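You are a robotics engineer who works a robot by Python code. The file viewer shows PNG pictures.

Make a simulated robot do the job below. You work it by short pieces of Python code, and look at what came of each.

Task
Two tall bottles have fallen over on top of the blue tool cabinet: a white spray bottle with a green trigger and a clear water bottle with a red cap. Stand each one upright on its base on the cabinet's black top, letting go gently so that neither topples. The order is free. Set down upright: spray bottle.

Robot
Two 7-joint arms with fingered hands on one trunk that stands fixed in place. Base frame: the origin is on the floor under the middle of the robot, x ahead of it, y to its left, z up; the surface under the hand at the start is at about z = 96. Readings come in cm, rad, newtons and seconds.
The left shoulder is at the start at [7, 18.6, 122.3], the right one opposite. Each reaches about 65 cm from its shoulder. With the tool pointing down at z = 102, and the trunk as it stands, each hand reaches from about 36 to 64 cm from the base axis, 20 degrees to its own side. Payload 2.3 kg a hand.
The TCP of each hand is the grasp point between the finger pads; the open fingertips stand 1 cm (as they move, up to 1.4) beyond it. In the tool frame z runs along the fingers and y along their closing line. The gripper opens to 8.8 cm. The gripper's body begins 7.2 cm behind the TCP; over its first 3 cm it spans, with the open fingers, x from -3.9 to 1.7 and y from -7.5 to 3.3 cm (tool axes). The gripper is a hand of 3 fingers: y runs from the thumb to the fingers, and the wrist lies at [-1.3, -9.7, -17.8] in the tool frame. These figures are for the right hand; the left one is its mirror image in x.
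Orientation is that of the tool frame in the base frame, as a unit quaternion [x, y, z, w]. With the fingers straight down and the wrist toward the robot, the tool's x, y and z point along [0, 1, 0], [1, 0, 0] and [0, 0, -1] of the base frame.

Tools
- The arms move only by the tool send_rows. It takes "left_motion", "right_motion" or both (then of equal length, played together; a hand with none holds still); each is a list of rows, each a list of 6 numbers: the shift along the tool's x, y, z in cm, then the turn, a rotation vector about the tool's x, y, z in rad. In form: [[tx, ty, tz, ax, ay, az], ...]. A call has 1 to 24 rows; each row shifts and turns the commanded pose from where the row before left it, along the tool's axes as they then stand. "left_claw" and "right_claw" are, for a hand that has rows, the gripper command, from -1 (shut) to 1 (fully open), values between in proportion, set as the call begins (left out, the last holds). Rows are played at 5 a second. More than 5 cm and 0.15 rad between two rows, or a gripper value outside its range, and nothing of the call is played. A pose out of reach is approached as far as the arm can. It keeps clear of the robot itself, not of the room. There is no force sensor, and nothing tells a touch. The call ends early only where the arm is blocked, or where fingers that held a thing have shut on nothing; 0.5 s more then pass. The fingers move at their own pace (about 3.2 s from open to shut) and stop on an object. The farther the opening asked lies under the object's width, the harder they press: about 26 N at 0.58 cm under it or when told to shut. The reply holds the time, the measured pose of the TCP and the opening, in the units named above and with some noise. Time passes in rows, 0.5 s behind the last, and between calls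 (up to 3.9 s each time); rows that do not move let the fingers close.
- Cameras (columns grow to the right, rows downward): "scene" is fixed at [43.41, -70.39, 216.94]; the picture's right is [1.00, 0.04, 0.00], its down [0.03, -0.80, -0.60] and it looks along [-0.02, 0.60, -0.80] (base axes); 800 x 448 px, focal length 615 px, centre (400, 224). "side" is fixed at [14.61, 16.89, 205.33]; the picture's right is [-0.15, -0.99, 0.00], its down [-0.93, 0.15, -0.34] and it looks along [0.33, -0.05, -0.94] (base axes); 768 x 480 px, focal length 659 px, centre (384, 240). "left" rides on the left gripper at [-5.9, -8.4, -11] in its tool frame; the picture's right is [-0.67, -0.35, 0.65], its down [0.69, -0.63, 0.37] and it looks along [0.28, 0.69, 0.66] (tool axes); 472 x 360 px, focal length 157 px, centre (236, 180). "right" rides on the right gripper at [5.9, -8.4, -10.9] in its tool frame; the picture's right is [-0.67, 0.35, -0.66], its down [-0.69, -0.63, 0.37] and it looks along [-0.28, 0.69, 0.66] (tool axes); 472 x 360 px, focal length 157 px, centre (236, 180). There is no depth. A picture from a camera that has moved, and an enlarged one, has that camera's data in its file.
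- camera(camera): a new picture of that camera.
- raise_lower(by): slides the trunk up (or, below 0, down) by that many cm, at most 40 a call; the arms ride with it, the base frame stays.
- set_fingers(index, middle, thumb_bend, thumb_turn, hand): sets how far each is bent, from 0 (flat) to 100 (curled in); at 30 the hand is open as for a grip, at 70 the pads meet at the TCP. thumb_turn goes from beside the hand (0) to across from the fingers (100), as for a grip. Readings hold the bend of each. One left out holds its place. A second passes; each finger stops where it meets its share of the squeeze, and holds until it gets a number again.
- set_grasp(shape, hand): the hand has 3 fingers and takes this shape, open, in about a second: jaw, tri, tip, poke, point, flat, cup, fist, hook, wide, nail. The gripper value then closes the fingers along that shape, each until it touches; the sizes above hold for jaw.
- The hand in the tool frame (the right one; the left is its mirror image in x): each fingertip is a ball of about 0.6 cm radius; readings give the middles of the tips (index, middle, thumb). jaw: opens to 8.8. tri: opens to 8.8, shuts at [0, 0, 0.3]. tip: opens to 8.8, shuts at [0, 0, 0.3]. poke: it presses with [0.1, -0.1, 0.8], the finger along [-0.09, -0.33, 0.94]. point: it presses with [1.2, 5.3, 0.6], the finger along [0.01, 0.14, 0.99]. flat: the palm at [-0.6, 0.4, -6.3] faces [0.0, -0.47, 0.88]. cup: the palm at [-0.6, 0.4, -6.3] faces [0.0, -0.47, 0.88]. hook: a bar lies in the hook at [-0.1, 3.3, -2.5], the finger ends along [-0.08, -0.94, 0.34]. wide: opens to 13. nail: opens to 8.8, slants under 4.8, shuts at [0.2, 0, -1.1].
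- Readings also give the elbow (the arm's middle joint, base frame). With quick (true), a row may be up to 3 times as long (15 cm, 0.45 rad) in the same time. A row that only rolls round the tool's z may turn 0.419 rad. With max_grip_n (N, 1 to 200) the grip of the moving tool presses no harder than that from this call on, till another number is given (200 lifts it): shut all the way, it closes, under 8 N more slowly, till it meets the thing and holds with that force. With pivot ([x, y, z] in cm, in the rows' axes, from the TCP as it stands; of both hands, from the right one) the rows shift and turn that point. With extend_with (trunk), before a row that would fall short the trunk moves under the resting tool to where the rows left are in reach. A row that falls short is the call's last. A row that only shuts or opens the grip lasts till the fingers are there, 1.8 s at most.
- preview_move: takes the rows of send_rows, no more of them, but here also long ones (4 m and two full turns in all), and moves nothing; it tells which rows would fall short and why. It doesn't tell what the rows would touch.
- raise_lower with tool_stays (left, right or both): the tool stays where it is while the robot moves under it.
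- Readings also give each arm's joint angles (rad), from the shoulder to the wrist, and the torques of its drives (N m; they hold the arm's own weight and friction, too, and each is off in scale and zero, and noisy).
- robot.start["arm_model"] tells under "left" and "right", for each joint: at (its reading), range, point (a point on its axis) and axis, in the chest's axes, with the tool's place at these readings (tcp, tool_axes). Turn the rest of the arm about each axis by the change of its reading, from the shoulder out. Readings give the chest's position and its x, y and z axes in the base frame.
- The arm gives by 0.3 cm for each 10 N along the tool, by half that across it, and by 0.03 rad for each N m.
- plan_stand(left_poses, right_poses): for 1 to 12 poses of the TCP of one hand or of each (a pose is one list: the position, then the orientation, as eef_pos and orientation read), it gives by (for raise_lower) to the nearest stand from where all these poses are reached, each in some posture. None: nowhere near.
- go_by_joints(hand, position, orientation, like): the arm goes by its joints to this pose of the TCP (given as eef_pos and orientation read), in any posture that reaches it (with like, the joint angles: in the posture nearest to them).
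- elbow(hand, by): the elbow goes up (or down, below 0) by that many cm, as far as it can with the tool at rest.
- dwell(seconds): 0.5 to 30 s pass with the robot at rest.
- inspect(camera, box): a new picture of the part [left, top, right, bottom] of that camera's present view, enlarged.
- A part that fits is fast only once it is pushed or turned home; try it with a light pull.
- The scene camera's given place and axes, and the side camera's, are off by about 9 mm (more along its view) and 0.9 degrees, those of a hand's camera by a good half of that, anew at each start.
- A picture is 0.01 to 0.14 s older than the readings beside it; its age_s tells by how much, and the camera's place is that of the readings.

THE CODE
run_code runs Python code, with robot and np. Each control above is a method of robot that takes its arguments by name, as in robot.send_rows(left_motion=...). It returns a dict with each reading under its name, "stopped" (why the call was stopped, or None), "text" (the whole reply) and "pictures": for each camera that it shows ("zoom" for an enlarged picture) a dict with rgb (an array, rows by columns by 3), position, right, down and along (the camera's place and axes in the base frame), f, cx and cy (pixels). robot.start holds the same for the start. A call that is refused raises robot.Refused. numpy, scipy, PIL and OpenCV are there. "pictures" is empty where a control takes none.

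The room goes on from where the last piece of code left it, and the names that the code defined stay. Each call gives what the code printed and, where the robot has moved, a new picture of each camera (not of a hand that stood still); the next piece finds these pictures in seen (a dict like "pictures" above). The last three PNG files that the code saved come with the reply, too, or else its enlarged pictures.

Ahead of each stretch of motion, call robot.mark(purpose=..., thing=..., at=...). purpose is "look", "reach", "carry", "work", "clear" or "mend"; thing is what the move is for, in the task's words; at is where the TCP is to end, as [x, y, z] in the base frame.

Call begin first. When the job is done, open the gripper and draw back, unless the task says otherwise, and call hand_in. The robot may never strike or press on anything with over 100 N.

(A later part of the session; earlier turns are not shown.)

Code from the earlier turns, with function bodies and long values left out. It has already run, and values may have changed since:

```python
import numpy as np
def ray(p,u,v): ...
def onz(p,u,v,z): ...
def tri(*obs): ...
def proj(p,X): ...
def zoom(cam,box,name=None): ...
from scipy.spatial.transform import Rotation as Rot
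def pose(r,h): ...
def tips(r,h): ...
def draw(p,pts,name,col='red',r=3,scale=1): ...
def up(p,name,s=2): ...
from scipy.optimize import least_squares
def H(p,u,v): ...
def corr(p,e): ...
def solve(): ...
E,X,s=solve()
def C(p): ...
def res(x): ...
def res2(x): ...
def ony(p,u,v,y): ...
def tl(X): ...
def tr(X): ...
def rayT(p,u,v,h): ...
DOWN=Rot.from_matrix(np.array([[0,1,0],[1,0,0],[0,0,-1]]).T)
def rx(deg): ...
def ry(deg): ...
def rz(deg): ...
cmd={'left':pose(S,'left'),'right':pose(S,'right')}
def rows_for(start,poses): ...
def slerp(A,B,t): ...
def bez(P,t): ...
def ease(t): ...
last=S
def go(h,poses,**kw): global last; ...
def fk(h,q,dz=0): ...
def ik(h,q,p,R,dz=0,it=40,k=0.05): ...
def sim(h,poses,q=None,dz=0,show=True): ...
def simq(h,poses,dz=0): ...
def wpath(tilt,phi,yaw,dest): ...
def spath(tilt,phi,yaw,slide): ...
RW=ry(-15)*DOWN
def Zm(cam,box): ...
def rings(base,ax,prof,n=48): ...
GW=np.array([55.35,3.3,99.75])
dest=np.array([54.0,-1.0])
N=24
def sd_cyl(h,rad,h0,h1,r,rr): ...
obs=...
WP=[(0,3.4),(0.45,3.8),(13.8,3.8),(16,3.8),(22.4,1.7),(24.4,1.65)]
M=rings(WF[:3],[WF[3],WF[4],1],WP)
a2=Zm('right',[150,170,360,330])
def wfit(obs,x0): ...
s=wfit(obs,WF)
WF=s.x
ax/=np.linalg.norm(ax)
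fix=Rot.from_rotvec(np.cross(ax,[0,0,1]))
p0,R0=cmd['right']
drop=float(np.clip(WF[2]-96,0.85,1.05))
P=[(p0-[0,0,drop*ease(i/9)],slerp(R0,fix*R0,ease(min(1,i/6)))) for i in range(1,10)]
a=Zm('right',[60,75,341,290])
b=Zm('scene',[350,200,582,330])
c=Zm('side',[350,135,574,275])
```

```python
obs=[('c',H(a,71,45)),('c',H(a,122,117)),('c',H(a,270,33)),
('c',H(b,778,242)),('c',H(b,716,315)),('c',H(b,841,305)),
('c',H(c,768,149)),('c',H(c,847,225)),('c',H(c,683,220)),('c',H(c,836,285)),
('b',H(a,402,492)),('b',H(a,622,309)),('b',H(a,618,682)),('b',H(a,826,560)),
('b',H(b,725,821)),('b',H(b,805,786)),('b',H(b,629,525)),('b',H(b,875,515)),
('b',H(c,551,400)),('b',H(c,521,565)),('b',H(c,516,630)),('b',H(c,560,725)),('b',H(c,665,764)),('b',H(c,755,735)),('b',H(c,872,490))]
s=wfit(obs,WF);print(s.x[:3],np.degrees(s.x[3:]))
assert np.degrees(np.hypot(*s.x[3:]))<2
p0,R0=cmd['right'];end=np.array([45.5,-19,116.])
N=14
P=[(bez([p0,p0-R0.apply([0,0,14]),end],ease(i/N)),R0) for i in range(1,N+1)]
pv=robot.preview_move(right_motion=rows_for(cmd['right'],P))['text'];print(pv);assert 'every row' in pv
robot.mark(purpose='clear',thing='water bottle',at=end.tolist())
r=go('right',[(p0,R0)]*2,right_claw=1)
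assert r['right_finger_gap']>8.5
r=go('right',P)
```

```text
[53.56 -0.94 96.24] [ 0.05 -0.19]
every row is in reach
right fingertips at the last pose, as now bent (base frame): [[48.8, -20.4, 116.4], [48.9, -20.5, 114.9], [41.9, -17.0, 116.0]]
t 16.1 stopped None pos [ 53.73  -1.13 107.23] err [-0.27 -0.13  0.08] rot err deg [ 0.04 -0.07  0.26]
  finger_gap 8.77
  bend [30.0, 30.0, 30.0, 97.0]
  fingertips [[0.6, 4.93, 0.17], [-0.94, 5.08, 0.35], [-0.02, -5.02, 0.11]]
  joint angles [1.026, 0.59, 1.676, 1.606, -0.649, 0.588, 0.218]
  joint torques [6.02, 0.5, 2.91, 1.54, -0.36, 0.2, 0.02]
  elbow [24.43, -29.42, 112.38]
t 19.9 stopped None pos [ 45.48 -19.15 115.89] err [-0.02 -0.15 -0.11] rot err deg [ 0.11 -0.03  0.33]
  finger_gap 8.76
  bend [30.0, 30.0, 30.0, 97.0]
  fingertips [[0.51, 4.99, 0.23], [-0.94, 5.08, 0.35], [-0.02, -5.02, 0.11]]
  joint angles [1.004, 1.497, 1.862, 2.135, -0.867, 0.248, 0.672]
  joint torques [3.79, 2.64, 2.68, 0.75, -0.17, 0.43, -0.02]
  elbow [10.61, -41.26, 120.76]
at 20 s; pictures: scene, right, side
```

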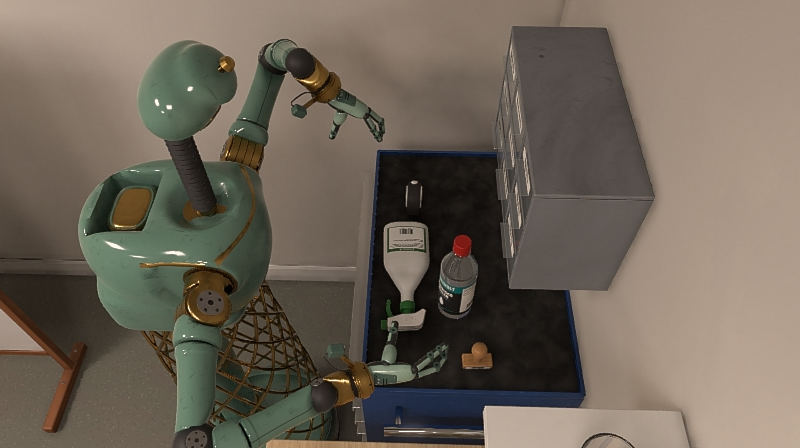

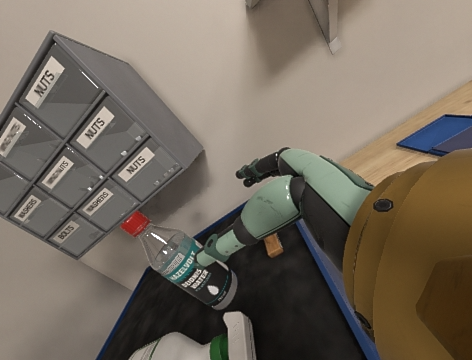

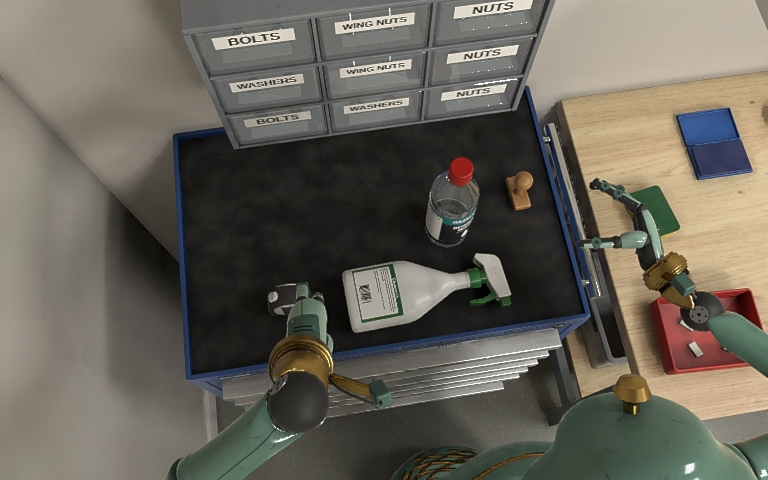

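```python
GS=np.array([42.85,-0.7,98.8])
RS=rz(1.8)*ry(-8)*DOWN
def spray_path(G,N=24,slide=5.5,dx=1.5,yaw=15,amax=90,cl=0.5):
    L=19.0;rr=2.8;rho=0.6
    off=np.array([0,-(L-rho),rr-rho]);E0=G-rz(1.8).apply(off)
    P=[]
    for i in range(1,N+1):
        s=ease(i/N);a=amax*s
        k=ease(np.clip((a-30)/60,0,1))
        Q=rz(1.8+yaw*k)*rx(-a)
        P.append((E0+[dx*k,-slide*s,cl*ease(np.clip((a-76)/14,0,1))]+Q.apply(off),Q*rz(-1.8)*RS))
    return P
pre=GS-RS.apply([0,0,5])
p0,R0=cmd['left'];N=15
Preach=[(bez([p0,GS-RS.apply([0,0,18]),pre],ease(i/N)),slerp(R0,RS,ease(i/N))) for i in range(1,N+1)]
Pup=spray_path(GS);pe,Re=Pup[-1]
Pret=[(pe-Re.apply([0,0,d]),Re) for d in (4,8,12)]
sim('left',[(pre,RS),(GS,RS)]+Pup[1::2]+Pret)
pv=robot.preview_move(left_motion=rows_for(cmd['left'],Preach[2::3]+[(GS,RS)]+Pup[1::2]+Pret))['text'];print(pv);assert 'every row' in pv
print(np.linalg.norm(np.array(rows_for(cmd['left'],Preach))[:,:3],axis=1))
robot.mark(purpose='reach',thing='spray bottle',at=GS.tolist())
r=go('left',Preach,left_claw=0.03)
a=Zm('left',[150,130,412,330]);draw(C(a),tips(last,'left'),'a',r=2,scale=2,col='yellow')
b=Zm('scene',[340,240,518,340]);draw(C(b),tips(last,'left'),'b',r=2,scale=2,col='yellow')
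c=Zm('right',[110,230,280,360]);draw(C(c),tips(last,'left'),'c',r=2,scale=2,col='yellow')
```

```text
[ 42.15  -0.72 103.75] q [ 1.92  0.12  1.12  1.89  0.99  1.3  -1.15] e 0.000 mg 0.52 j2 elb [ 29.03  19.22 129.38] w6 [ 30.06   0.17 120.02]
[42.85 -0.7  98.8 ] q [ 1.77  0.08  1.04  1.81  0.83  1.27 -1.1 ] e 0.000 mg 0.48 j2 elb [ 29.87  18.5  125.82] w6 [ 30.76   0.19 115.07]
[42.85 -0.73 99.37] q [ 1.77  0.12  1.06  1.84  0.82  1.27 -1.1 ] e 0.000 mg 0.52 j2 elb [ 29.86  19.27 125.81] w6 [ 30.74   0.66 115.59]
[ 42.84  -0.73 100.92] q [ 1.79  0.2   1.1   1.9   0.79  1.24 -1.07] e 0.000 mg 0.60 j2 elb [ 29.66  21.07 126.32] w6 [ 30.68   2.04 116.93]
[ 42.82  -0.47 103.2 ] q [ 1.82  0.32  1.14  2.    0.76  1.18 -1.03] e 0.000 mg 0.51 j4 elb [ 29.06  23.84 126.94] w6 [ 30.6    4.33 118.67]
[ 42.78   0.25 105.91] q [ 1.84  0.49  1.19  2.1   0.72  1.08 -0.98] e 0.000 mg 0.41 j4 elb [ 27.83  27.42 127.18] w6 [ 30.48   7.48 120.34]
[ 42.77   1.58 108.68] q [ 1.84  0.68  1.23  2.19  0.67  0.95 -0.94] e 0.000 mg 0.33 j4 elb [ 25.79  31.34 126.71] w6 [ 30.37  11.27 121.48]
[ 43.33   3.52 111.17] q [ 1.81  0.87  1.27  2.23  0.6   0.81 -0.88] e 0.000 mg 0.28 j4 elb [ 23.29  34.67 125.54] w6 [ 30.41  15.01 121.77]
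[ 44.03   5.92 113.11] q [ 1.72  1.04  1.33  2.26  0.48  0.69 -0.74] e 0.000 mg 0.26 j4 elb [ 20.65  37.15 123.91] w6 [ 30.14  18.35 121.11]
[ 44.34   8.46 114.37] q [ 1.58  1.18  1.42  2.28  0.26  0.59 -0.53] e 0.000 mg 0.23 j4 elb [ 18.    38.87 122.16] w6 [ 29.39  21.12 119.64]
[ 44.16  10.79 114.98] q [ 1.39  1.29  1.53  2.3  -0.05  0.51 -0.23] e 0.000 mg 0.22 j4 elb [ 15.57  39.94 120.76] w6 [ 28.41  23.29 117.71]
[ 43.71  12.65 115.4 ] q [ 1.21  1.36  1.64  2.3  -0.4   0.46  0.12] e 0.000 mg 0.22 j4 elb [ 13.72  40.52 120.06] w6 [ 27.56  24.91 116.03]
[ 43.3   13.86 115.54] q [ 1.1   1.4   1.68  2.28 -0.69  0.45  0.43] e 0.000 mg 0.23 j4 elb [ 12.68  40.78 119.86] w6 [ 27.05  25.99 114.78]
[ 43.14  14.3  115.5 ] q [ 1.08  1.41  1.68  2.27 -0.81  0.46  0.56] e 0.000 mg 0.24 j4 elb [ 12.39  40.85 119.87] w6 [ 26.89  26.38 114.24]
[ 41.46  17.93 115.5 ] q [ 1.04  1.59  1.68  2.27 -1.21  0.4   0.97] e 0.000 mg 0.25 j4 elb [  8.94  41.52 121.61] w6 [ 25.21  30.01 114.24]
[ 39.78  21.56 115.5 ] q [ 1.04  1.73  1.63  2.22 -1.68  0.42  1.46] e 0.000 mg 0.29 j4 elb [  5.98  41.56 123.22] w6 [ 23.53  33.64 114.24]
[ 38.1   25.19 115.5 ] q [ 0.99  1.85  1.63  2.15 -2.03  0.52  1.84] e 0.000 mg 0.37 j4 elb [  3.82  41.24 124.74] w6 [ 21.85  37.27 114.24]
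every row is in reach
left fingertips at the last pose, as now bent (base frame): [[42.5, 27.0, 116.0], [42.6, 27.0, 114.6], [33.4, 23.0, 115.5]]
[0.66 1.82 2.71 3.31 3.62 3.7  3.58 3.32 2.99 2.62 2.25 1.86 1.43 0.93 0.33]
t 23.8 stopped None pos [ 42.16  -0.62 103.68] err [ 0.01  0.1  -0.07] rot err deg [0.01 0.38 0.23]
  finger_gap 4.52
  bend [49.0, 49.0, 49.0, 100.0]
  fingertips [[-0.51, 2.9, 0.38], [0.87, 2.79, 0.24], [0.02, -2.84, 0.37]]
  joint angles [1.988, 0.099, 1.063, 1.923, 1.019, 1.253, -1.101]
  joint torques [6.11, 1.16, 2.25, -0.82, -0.37, 0.2, 0.06]
  elbow [28.32, 18.89, 130.81]
at 24 s; pictures: scene, left, side, a.png, b.png, c.png
```

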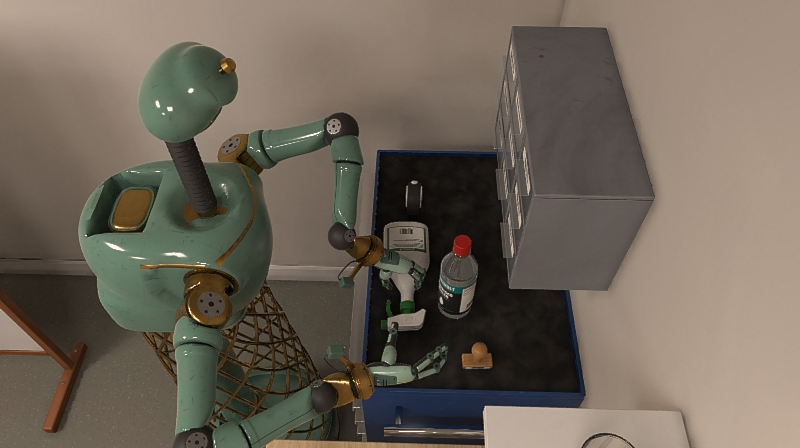

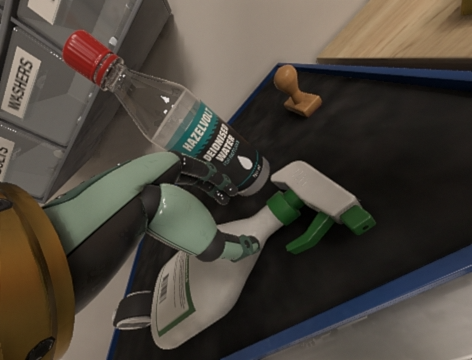

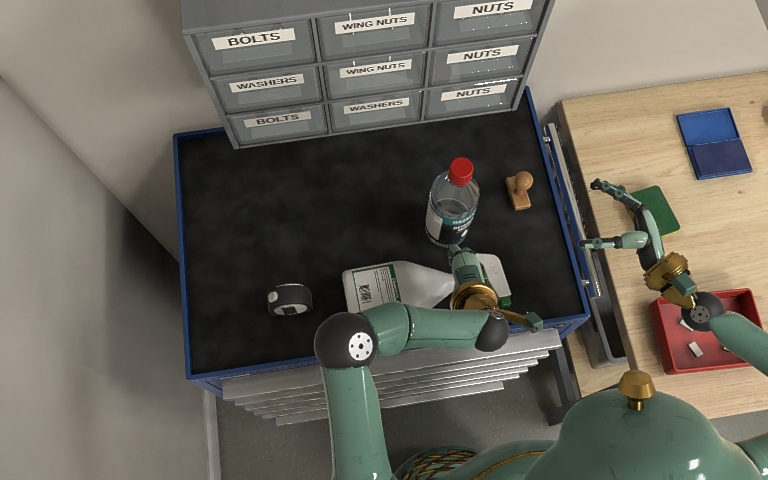

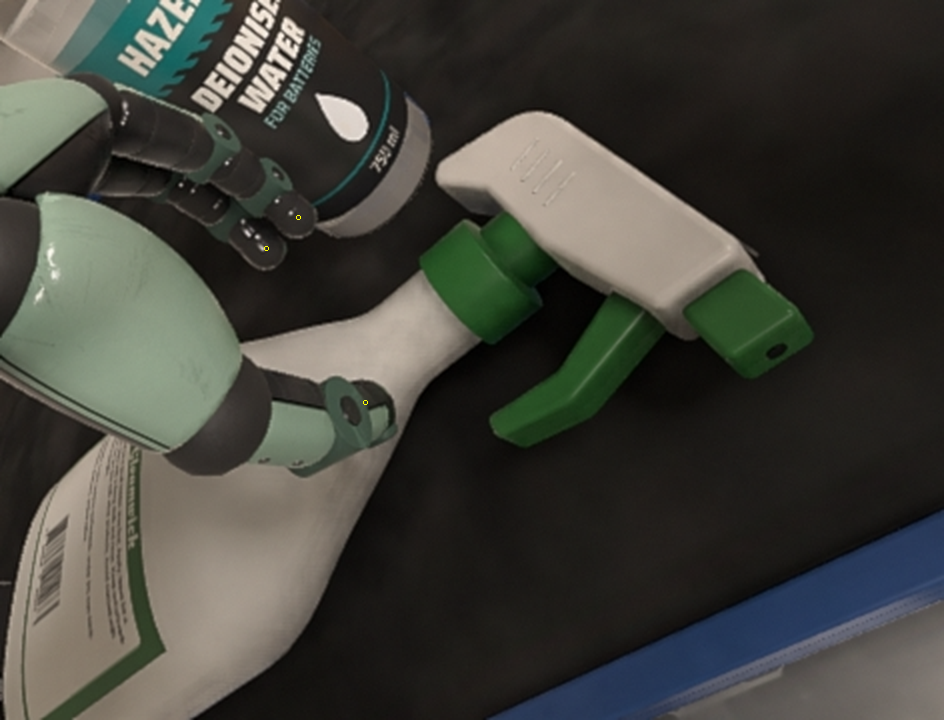

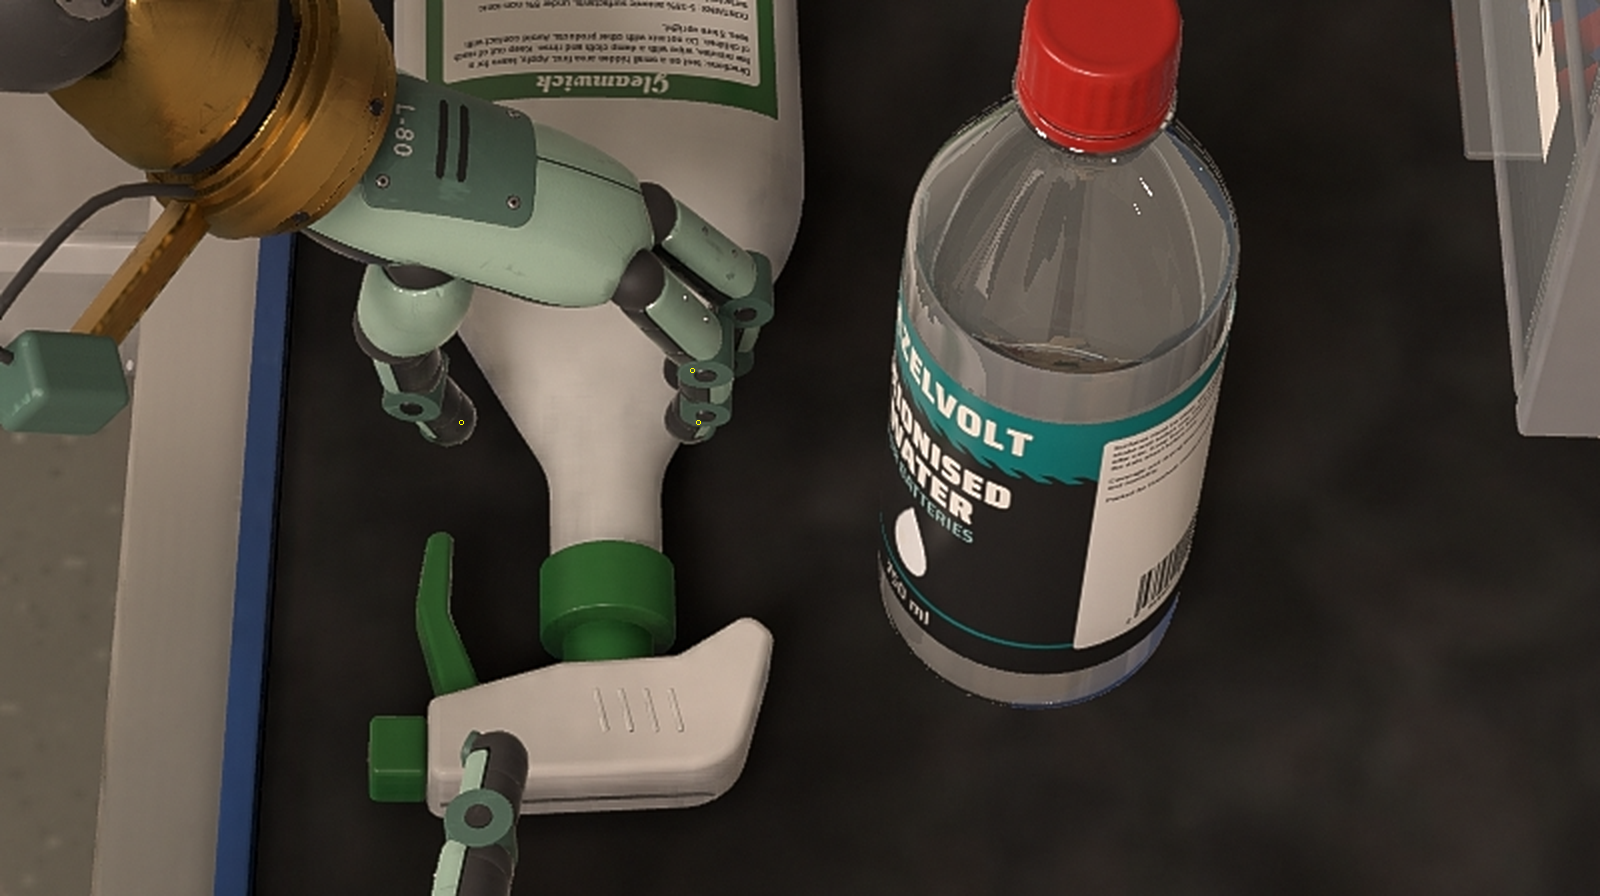

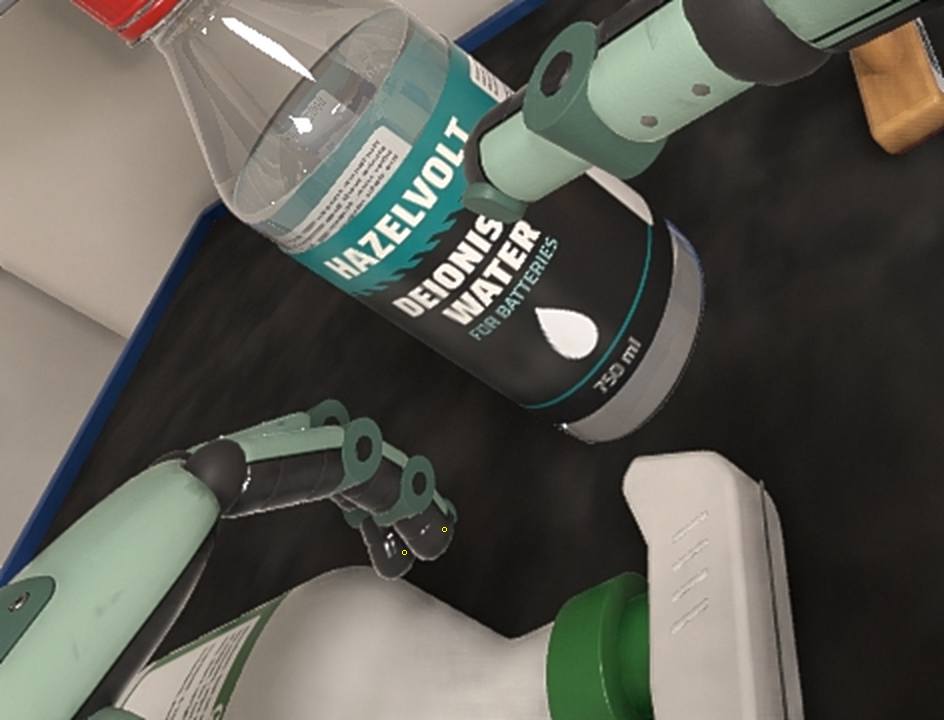

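```python
def T2(*o): return tri(*[(C(p),u,v) for p,u,v in o])
print('reading tips',tips(last,'left'))
print('index',T2(H(b,690,420),H(c,430,533),H(a,294,215)))
print('middle',T2(H(b,686,368),H(c,390,553),H(a,264,248)))
print('thumb',T2(H(b,451,420),H(a,368,407)))
print('thumb ip face',T2(H(b,410,408),H(a,351,410)))
print('trigger tip',T2(H(b,440,540),H(a,508,430)))
print('rib4',T2(H(b,602,710),H(a,561,187),H(c,690,620)),X['rib4'])
print('collar',T2(H(b,607,598),H(a,482,281)))
```

```text
reading tips [[ 45.1   -1.03 103.69]
 [ 44.92   0.35 103.81]
 [ 39.4   -0.7  102.94]]
index (array([ 44.85,  -1.14, 104.12]), [0.06774429615857165, 0.09283043916341181, 0.05135066087968561])
middle (array([ 44.74,   0.26, 104.16]), [0.051853930063337356, 0.14711656234278966, 0.12096912938454536])
thumb (array([ 39.14,  -0.83, 103.17]), [0.04904497199318152, 0.04904497199319469])
thumb ip face (array([ 38.22,  -1.55, 104.9 ]), [0.034694360067959576, 0.03469436006797416])
trigger tip (array([38.8 , -2.  , 99.35]), [0.12339252903356675, 0.12339252903356666])
rib4 (array([ 42.88,  -6.9 , 100.13]), [0.029258881664169126, 0.0862296711534016, 0.059206868564506965]) [42.84 -6.72 99.88]
collar (array([42.91, -3.31, 98.93]), [0.14090382550762184, 0.14090382550760933])
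at 24 s; pictures: none, as the robot has not moved
```

```python
GS=np.array([43.07,-0.72,98.8])
p0,R0=cmd['left']
r=go('left',[(p0+(GS-p0)*ease(i/6),RS) for i in range(1,7)])
assert r['stopped'] is None
r=go('left',[(GS,RS)]*2,left_claw=-1)
a=Zm('left',[150,130,412,330]);up(a,'a');ref_l=a
b=Zm('scene',[340,240,518,340]);up(b,'b')
c=Zm('right',[110,230,280,360]);up(c,'c')
```

```text
t 25.4 stopped None pos [42.93 -0.66 98.79] err [-0.14  0.06 -0.01] rot err deg [0.01 0.38 0.23]
  finger_gap 4.52
  bend [49.0, 49.0, 49.0, 100.0]
  fingertips [[-0.51, 2.9, 0.38], [0.87, 2.79, 0.24], [0.02, -2.84, 0.37]]
  joint angles [1.854, 0.047, 0.962, 1.836, 0.88, 1.206, -1.026]
  joint torques [5.68, 0.4, 2.1, -0.66, -0.4, 0.22, 0.07]
  elbow [29.26, 17.79, 127.45]
t 27.8 stopped None pos [42.94 -0.65 98.75] err [-0.13  0.07 -0.05] rot err deg [0.08 0.46 0.4 ]
  finger_gap 2.05
  bend [60.0, 59.0, 59.0, 100.0]
  fingertips [[-0.98, 1.7, 0.32], [0.75, 1.8, 0.28], [-0.25, -1.94, 0.26]]
  joint angles [1.852, 0.044, 0.962, 1.833, 0.883, 1.206, -1.03]
  joint torques [6.9, 0.13, 3.07, -1.52, -0.88, 0.22, -0.01]
  elbow [29.62, 17.68, 127.63]
at 28 s; pictures: scene, left, side, a.png, b.png, c.png
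```

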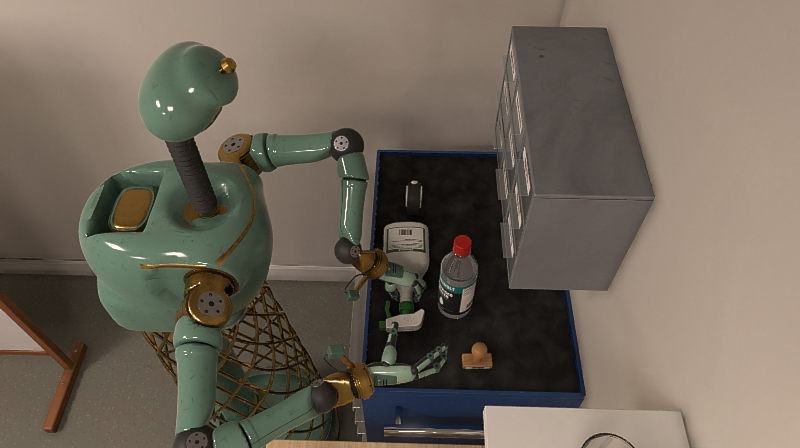

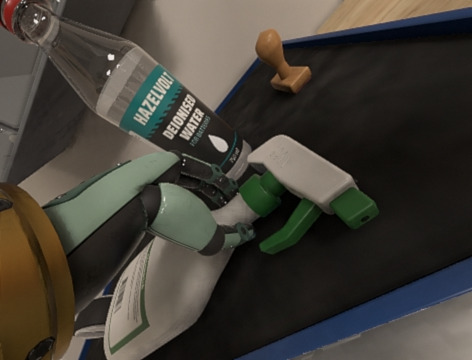

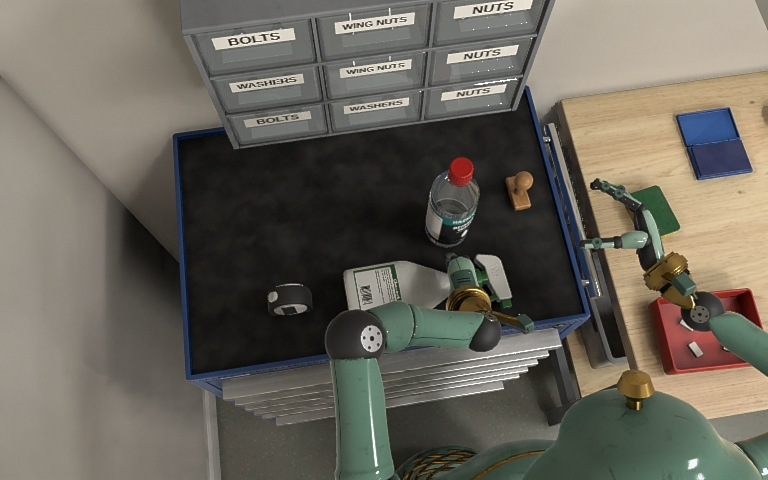

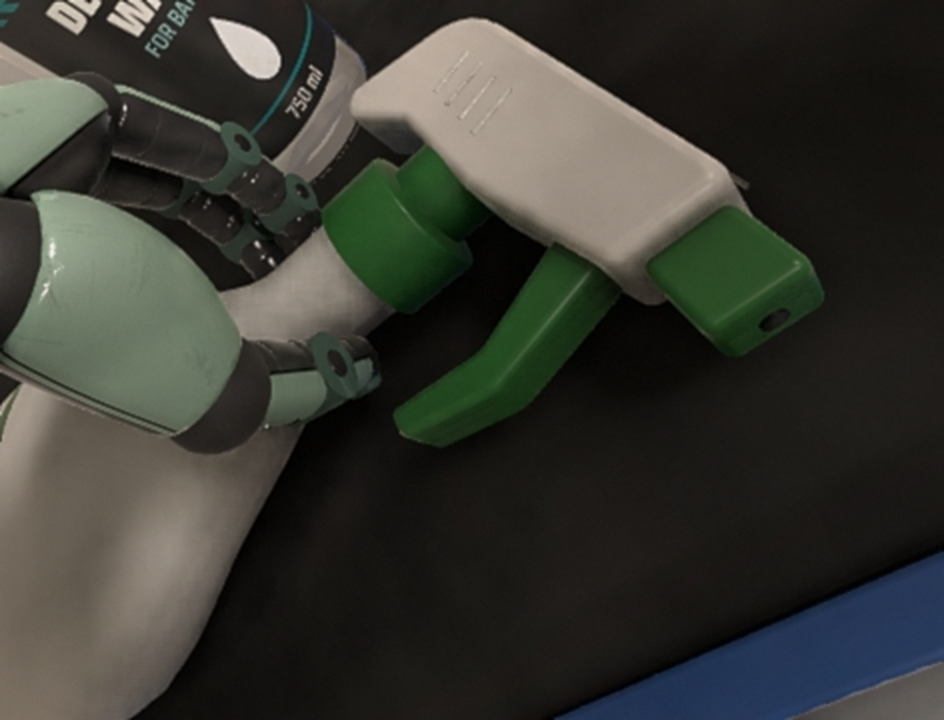

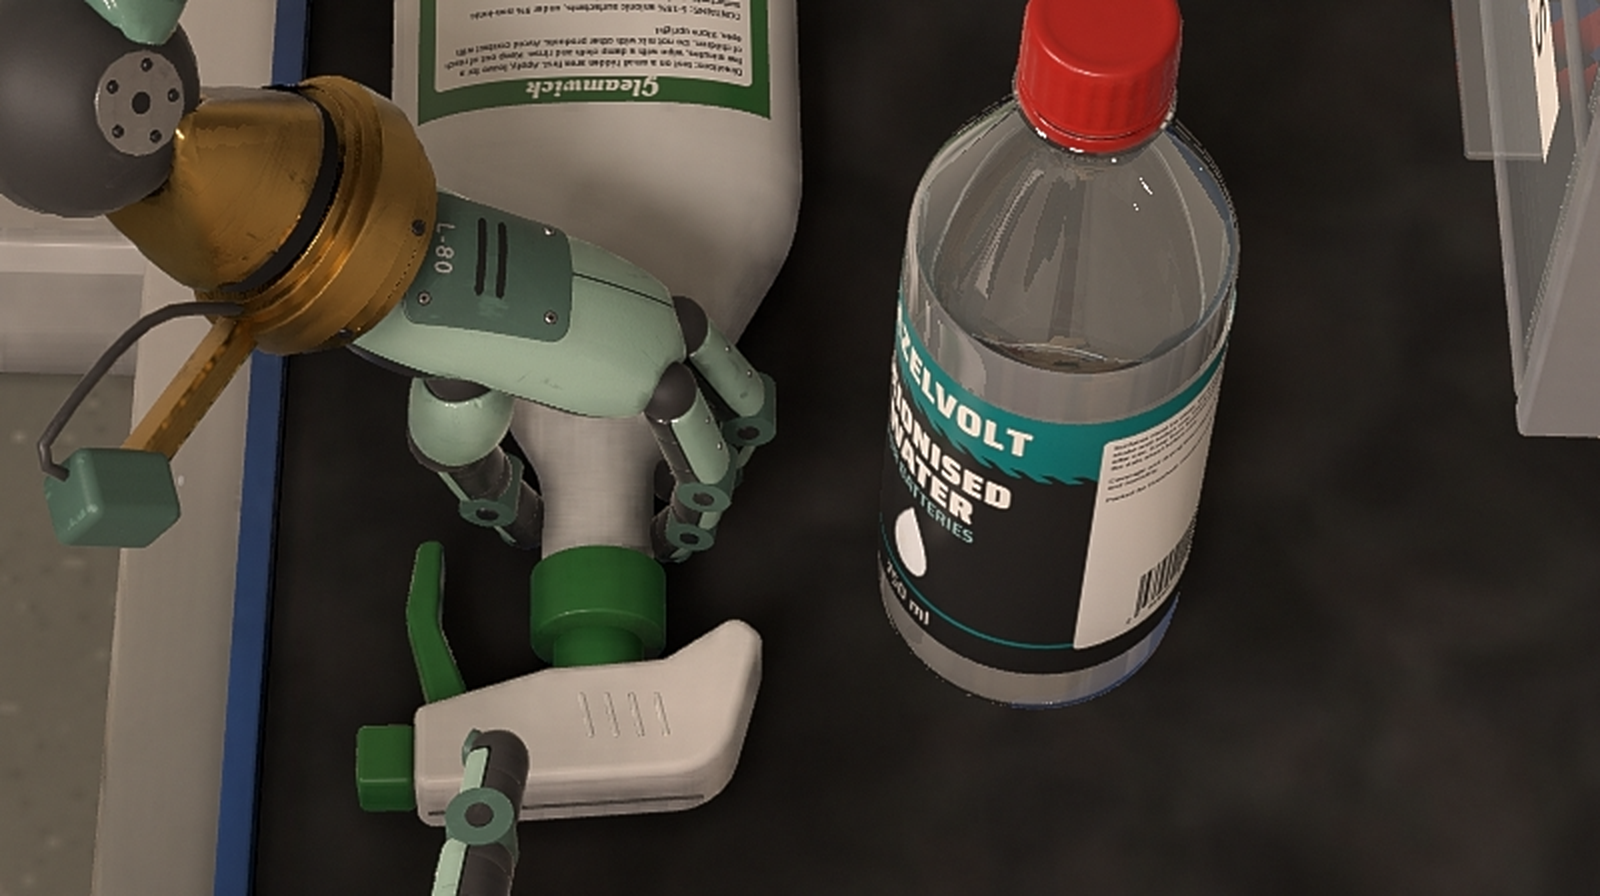

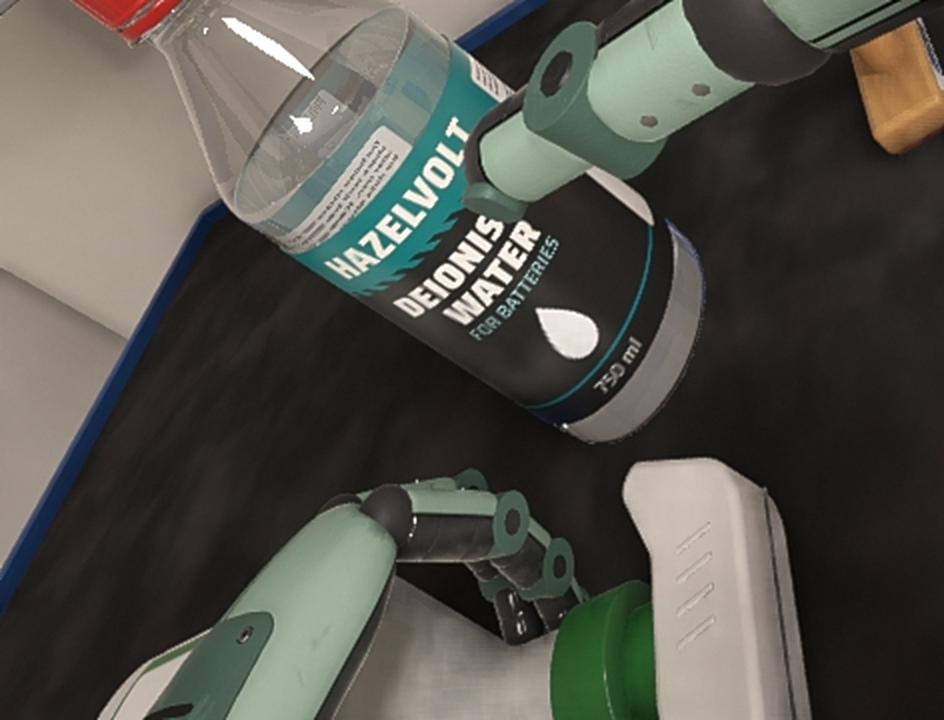

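```python
Pup=spray_path(GS,cl=0.45,dx=1.8)
pv=robot.preview_move(left_motion=rows_for(cmd['left'],Pup))['text'];print(pv);assert 'every row' in pv
robot.mark(purpose='carry',thing='spray bottle',at=(Pup[-1][0]-[0,0,0.5]).round(1).tolist())
r=go('left',Pup)
a=Zm('left',[60,120,375,360]);up(a,'a')
b=Zm('scene',[310,130,524,250]);up(b,'b')
c=Zm('side',[260,200,468,330]);up(c,'c')
```

```text
every row is in reach
left fingertips at the last pose, as now bent (base frame): [[45.0, 14.7, 116.4], [45.2, 14.8, 114.7], [41.8, 13.3, 115.7]]
t 33.6 stopped None pos [ 43.55  14.29 115.44] err [-0.11  0.01 -0.01] rot err deg [ 0.15  0.39 -0.31]
  finger_gap 2.03
  bend [61.0, 60.0, 60.0, 100.0]
  fingertips [[-0.21, 1.64, 0.24], [0.9, 1.65, 0.34], [0.22, -1.83, 0.16]]
  joint angles [1.166, 1.421, 1.602, 2.279, -0.801, 0.459, 0.555]
  joint torques [5.9, 1.23, 5.6, 1.76, -0.57, 1.22, 0.23]
  elbow [12.03, 40.91, 120.21]
at 34 s; pictures: scene, left, side, a.png, b.png, c.png
```

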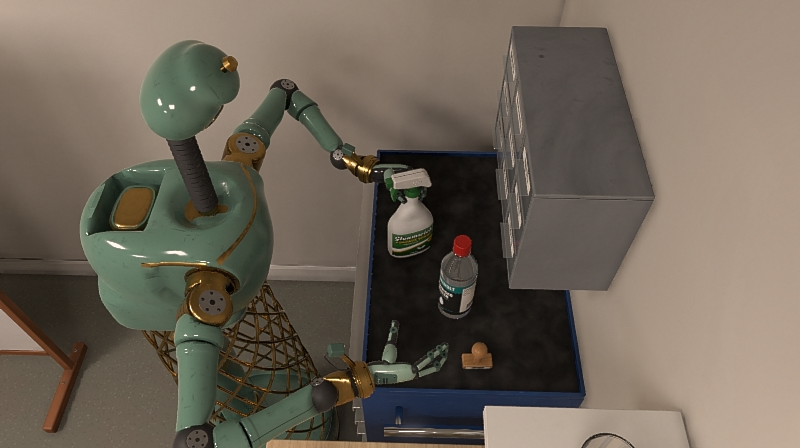

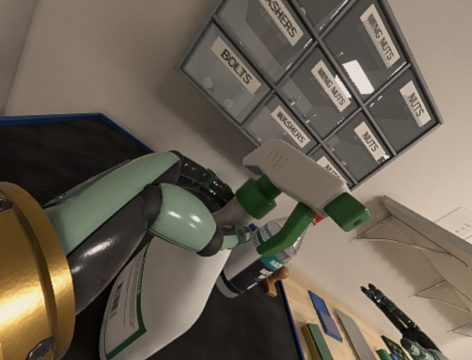

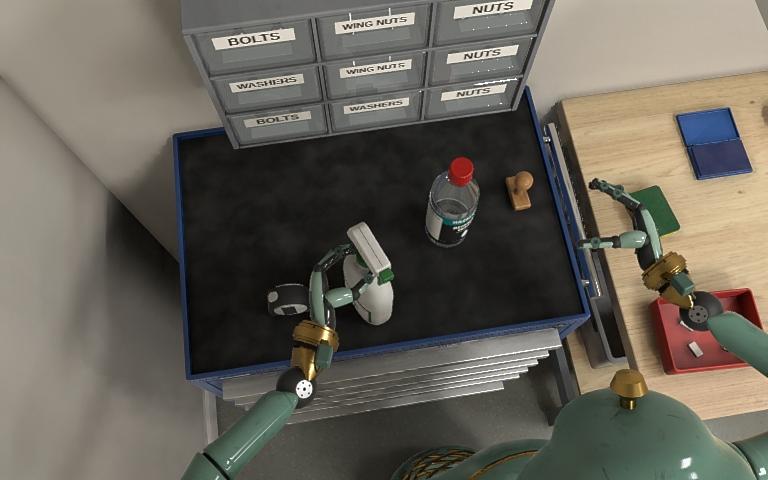

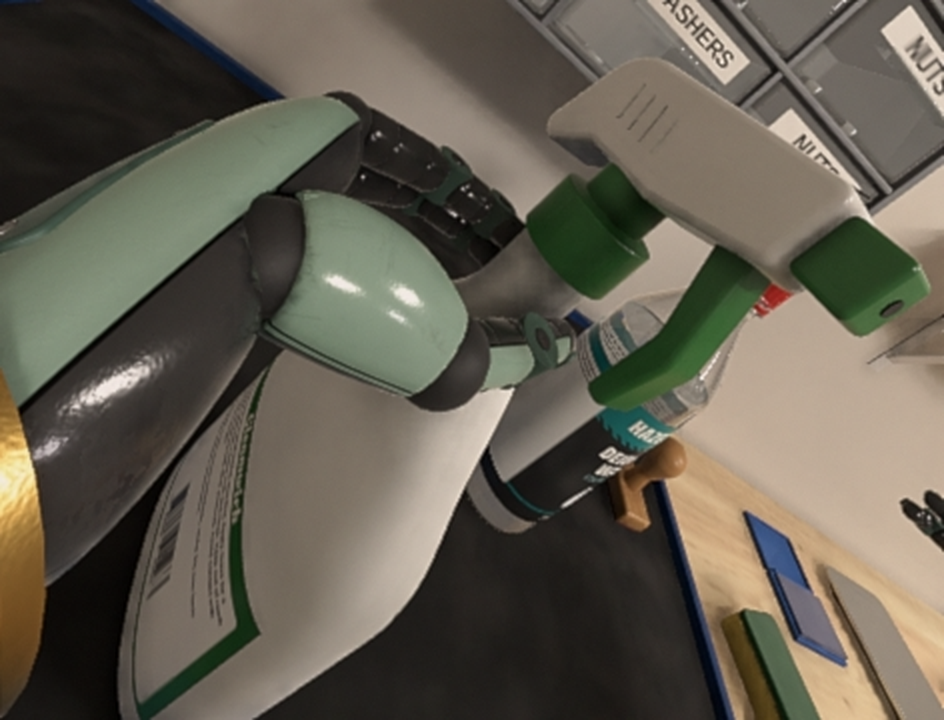

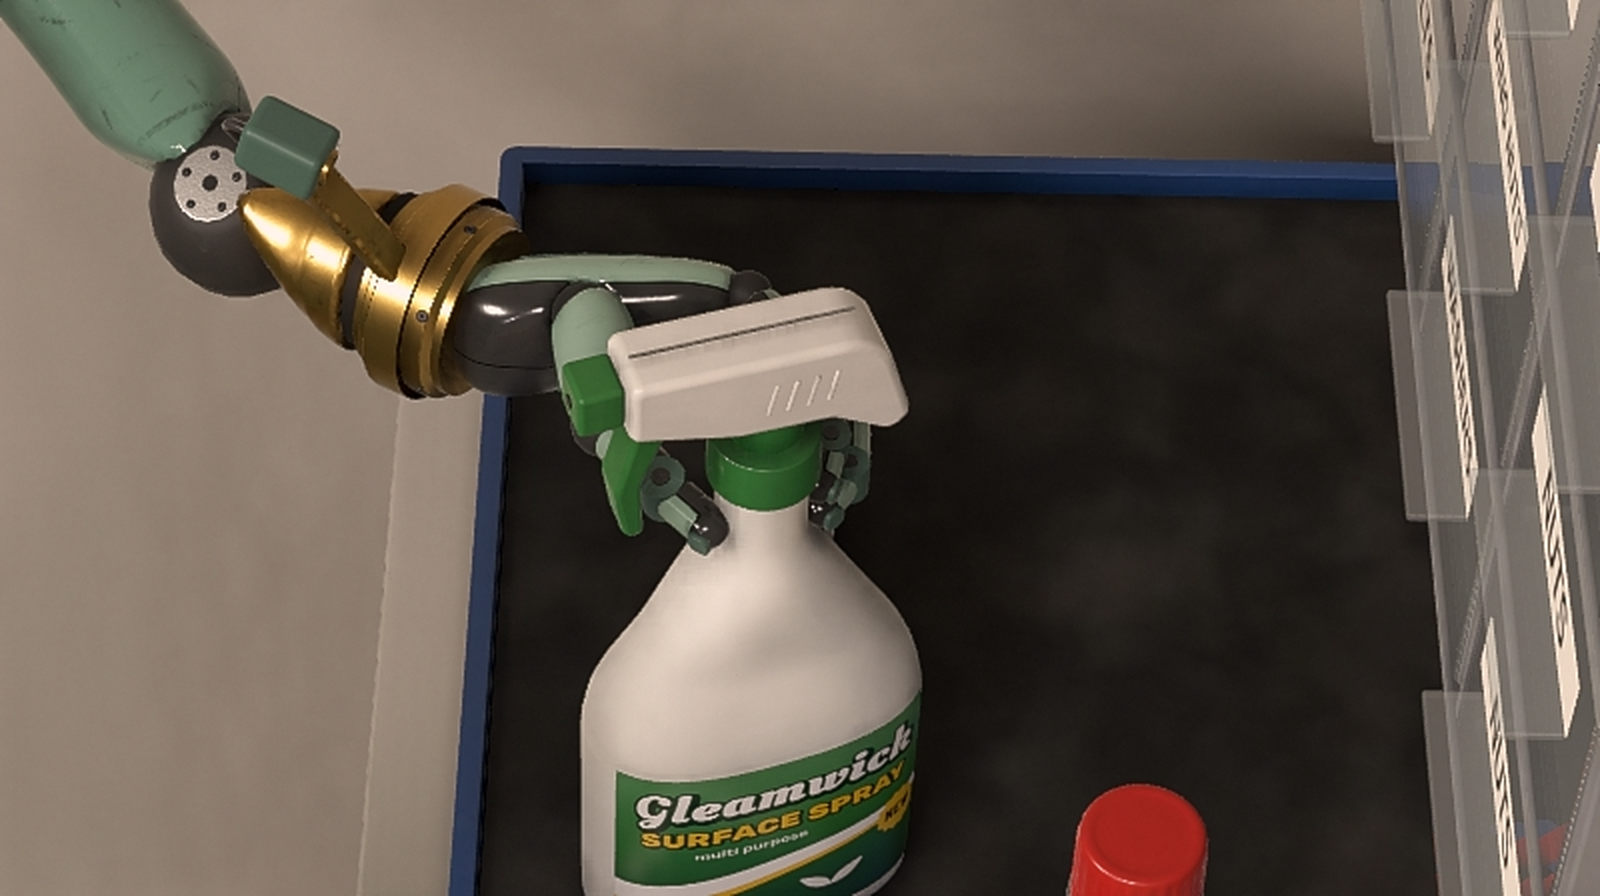

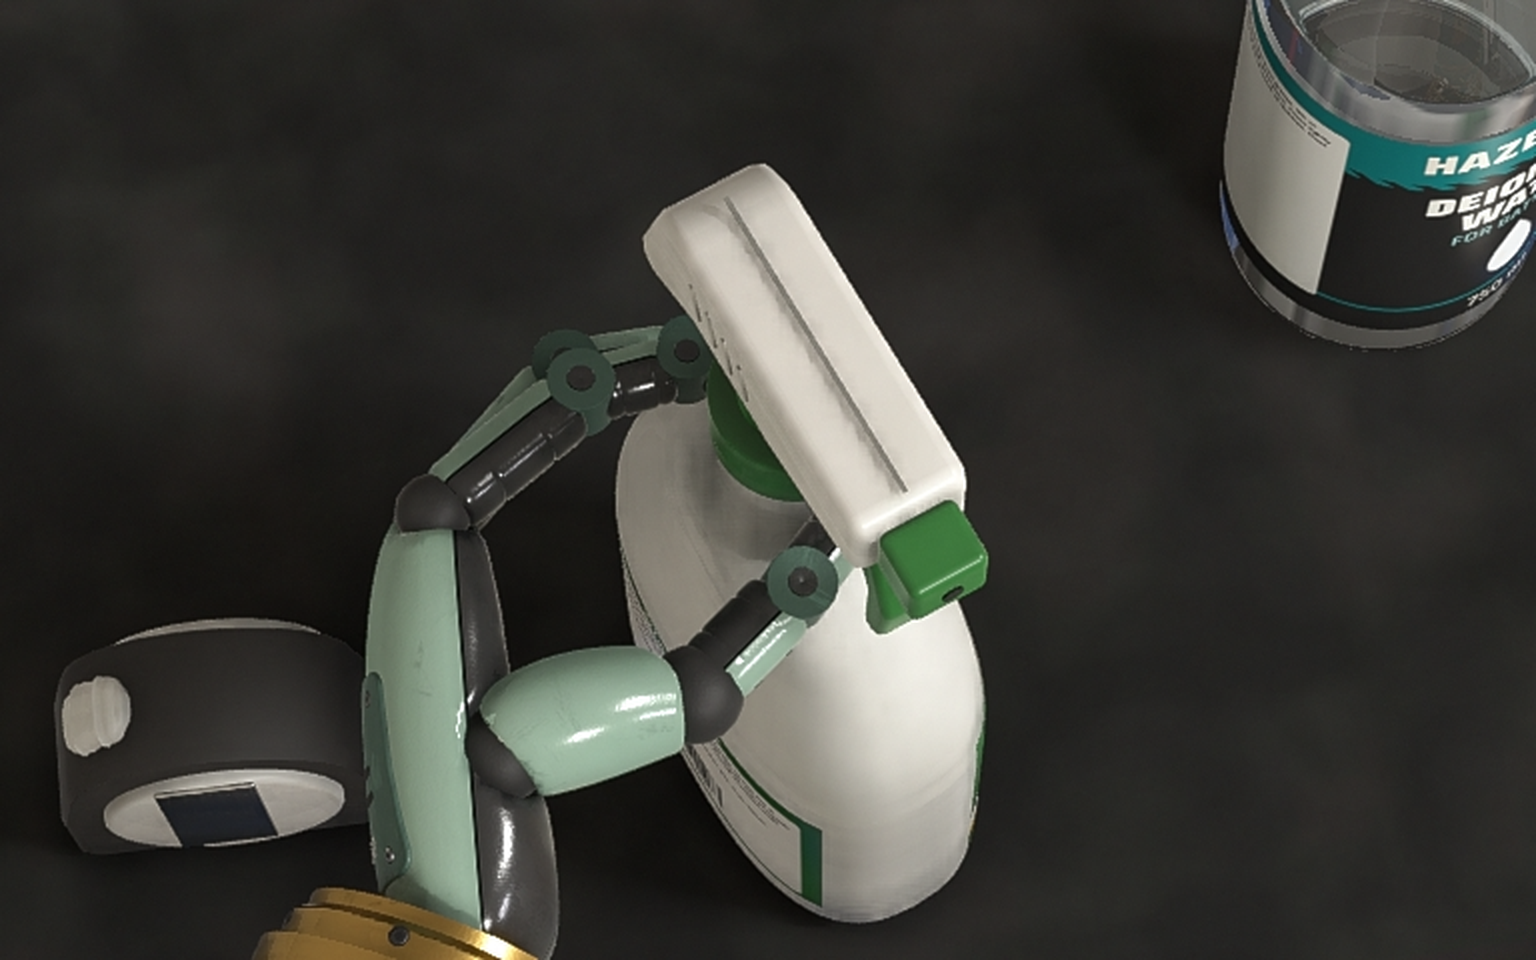

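```python
def mir(x): return np.array([x[0],x[1],2*98.8-x[2]])
B0=np.array([42.25,18.3,98.85]);AX0=rz(1.8).apply([0,-1,0])
def sfit(obs):
    Q0=rz(15)*rx(-90)
    def res(x):
        Q=Rot.from_rotvec(x[3:])*Q0;out=[]
        for Xw,(p,u,v) in obs:
            Y=x[:3]+Q.apply(Xw-B0);o,d=ray(C(p),u,v);out.append(np.cross(Y-o,d))
        return np.concatenate(out)
    s=least_squares(res,[43.5,14.3,96.4,0,0,0],loss='soft_l1',f_scale=.15)
    ax=(Rot.from_rotvec(s.x[3:])*Q0).apply(AX0)
    print('base',s.x[:3],'tilt deg',np.degrees(ax[:2]),'res',np.linalg.norm(s.fun.reshape(-1,3),axis=1))
    return s.x[:3],ax
obs=[(X['D'],H(a,260,632)),(X['B'],H(a,140,719)),(X['rib4'],H(a,662,133)),(X['rib1'],H(a,630,100)),
(X['D'],H(c,822,828)),(X['B'],H(c,822,907)),(X['rib4'],H(c,742,388)),(X['rib1'],H(c,694,300)),
(mir(X['rib4']),H(b,773,400)),(mir(X['rib1']),H(b,835,385)),(mir(X['D']),H(b,616,769)),(X['trig'],H(b,630,525))]
SB,SA=sfit(obs)
b2=Zm('scene',[330,162,508,262]);up(b2,'b')
d=Zm('right',[40,170,250,330]);up(d,'a')
```

```text
base [43.05 14.47 96.3 ] tilt deg [ 1.18 -0.49] res [0.12 0.15 0.06 0.06 0.16 0.13 0.16 0.13 0.06 0.06 1.33 0.69]
at 34 s; pictures: b.png, a.png
```

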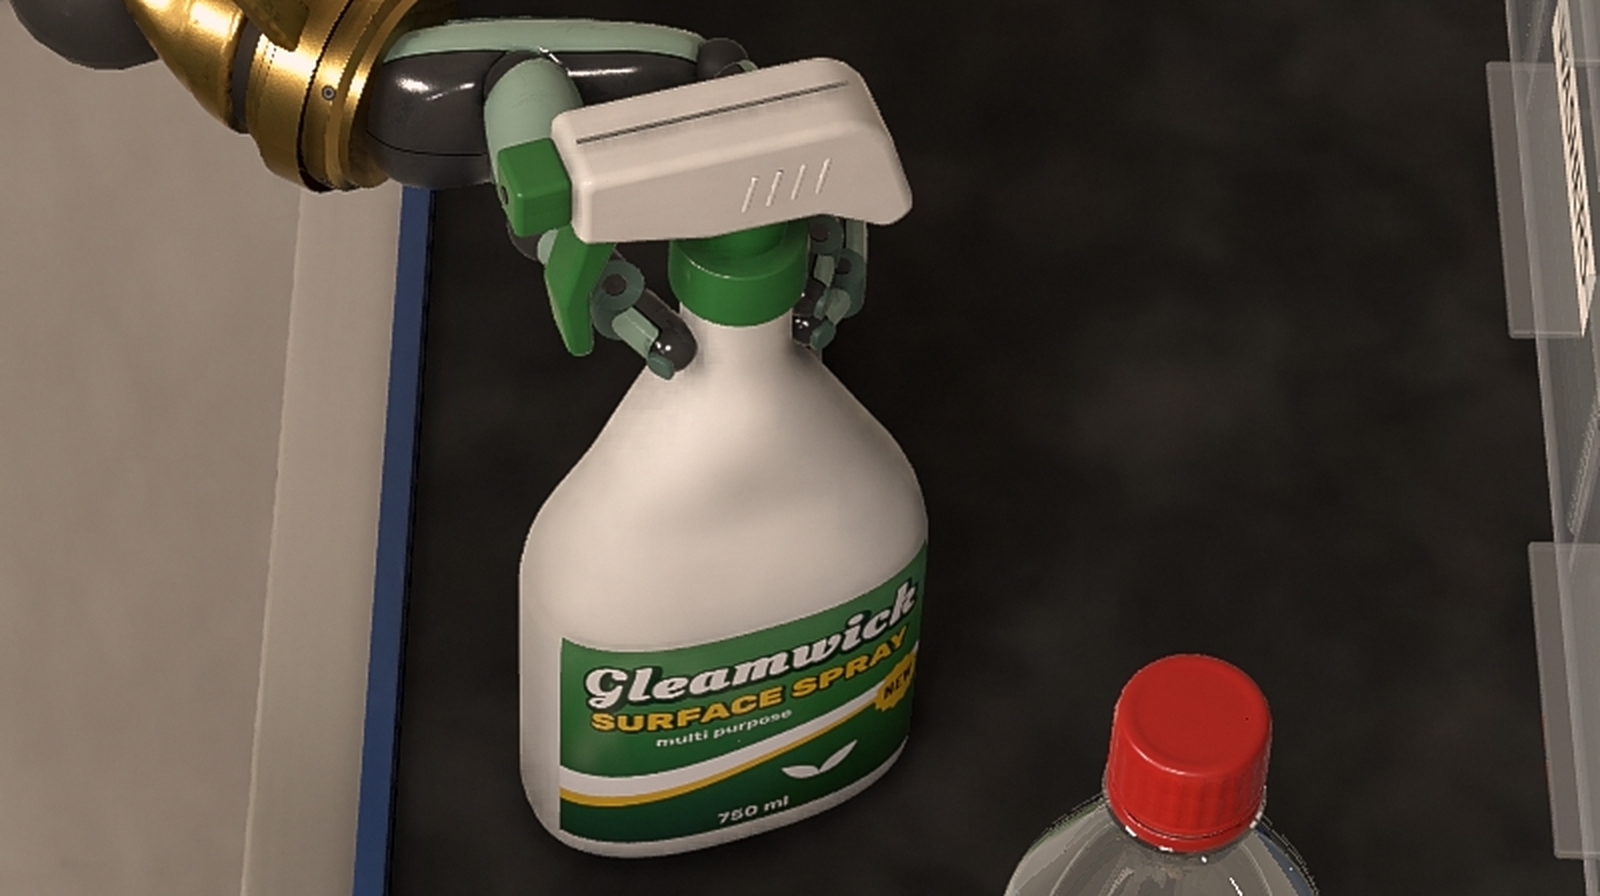

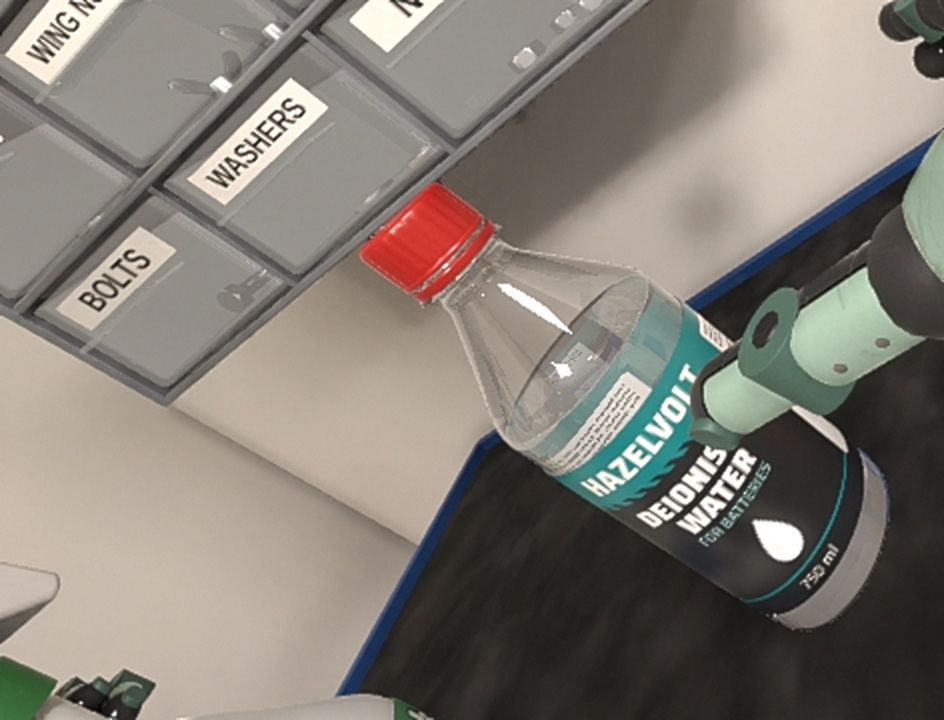

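```python
fix=Rot.from_rotvec(np.cross(SA,[0,0,1])*0.8)
p0,R0=cmd['left']
r=go('left',[(p0-[0,0,0.65*ease(i/6)],slerp(R0,fix*R0,ease(min(1,i/3)))) for i in range(1,7)])
a=Zm('left',[60,120,375,360]);up(a,'a')
b=Zm('scene',[330,162,508,262]);up(b,'b')
c=Zm('side',[260,200,468,330]);up(c,'c')
```

```text
t 35.0 stopped None pos [ 43.57  14.18 115.1 ] err [-0.09 -0.1   0.3 ] rot err deg [ 0.26 -0.31  0.09]
  finger_gap 2.05
  bend [61.0, 60.0, 60.0, 100.0]
  fingertips [[-0.21, 1.64, 0.24], [0.9, 1.65, 0.34], [-0.05, -1.72, 0.25]]
  joint angles [1.127, 1.401, 1.597, 2.26, -0.902, 0.499, 0.618]
  joint torques [1.59, 1.04, 1.43, 0.65, -0.11, -0.24, 0.01]
  elbow [12.4, 40.78, 119.93]
at 35 s; pictures: scene, left, side, a.png, b.png, c.png
```

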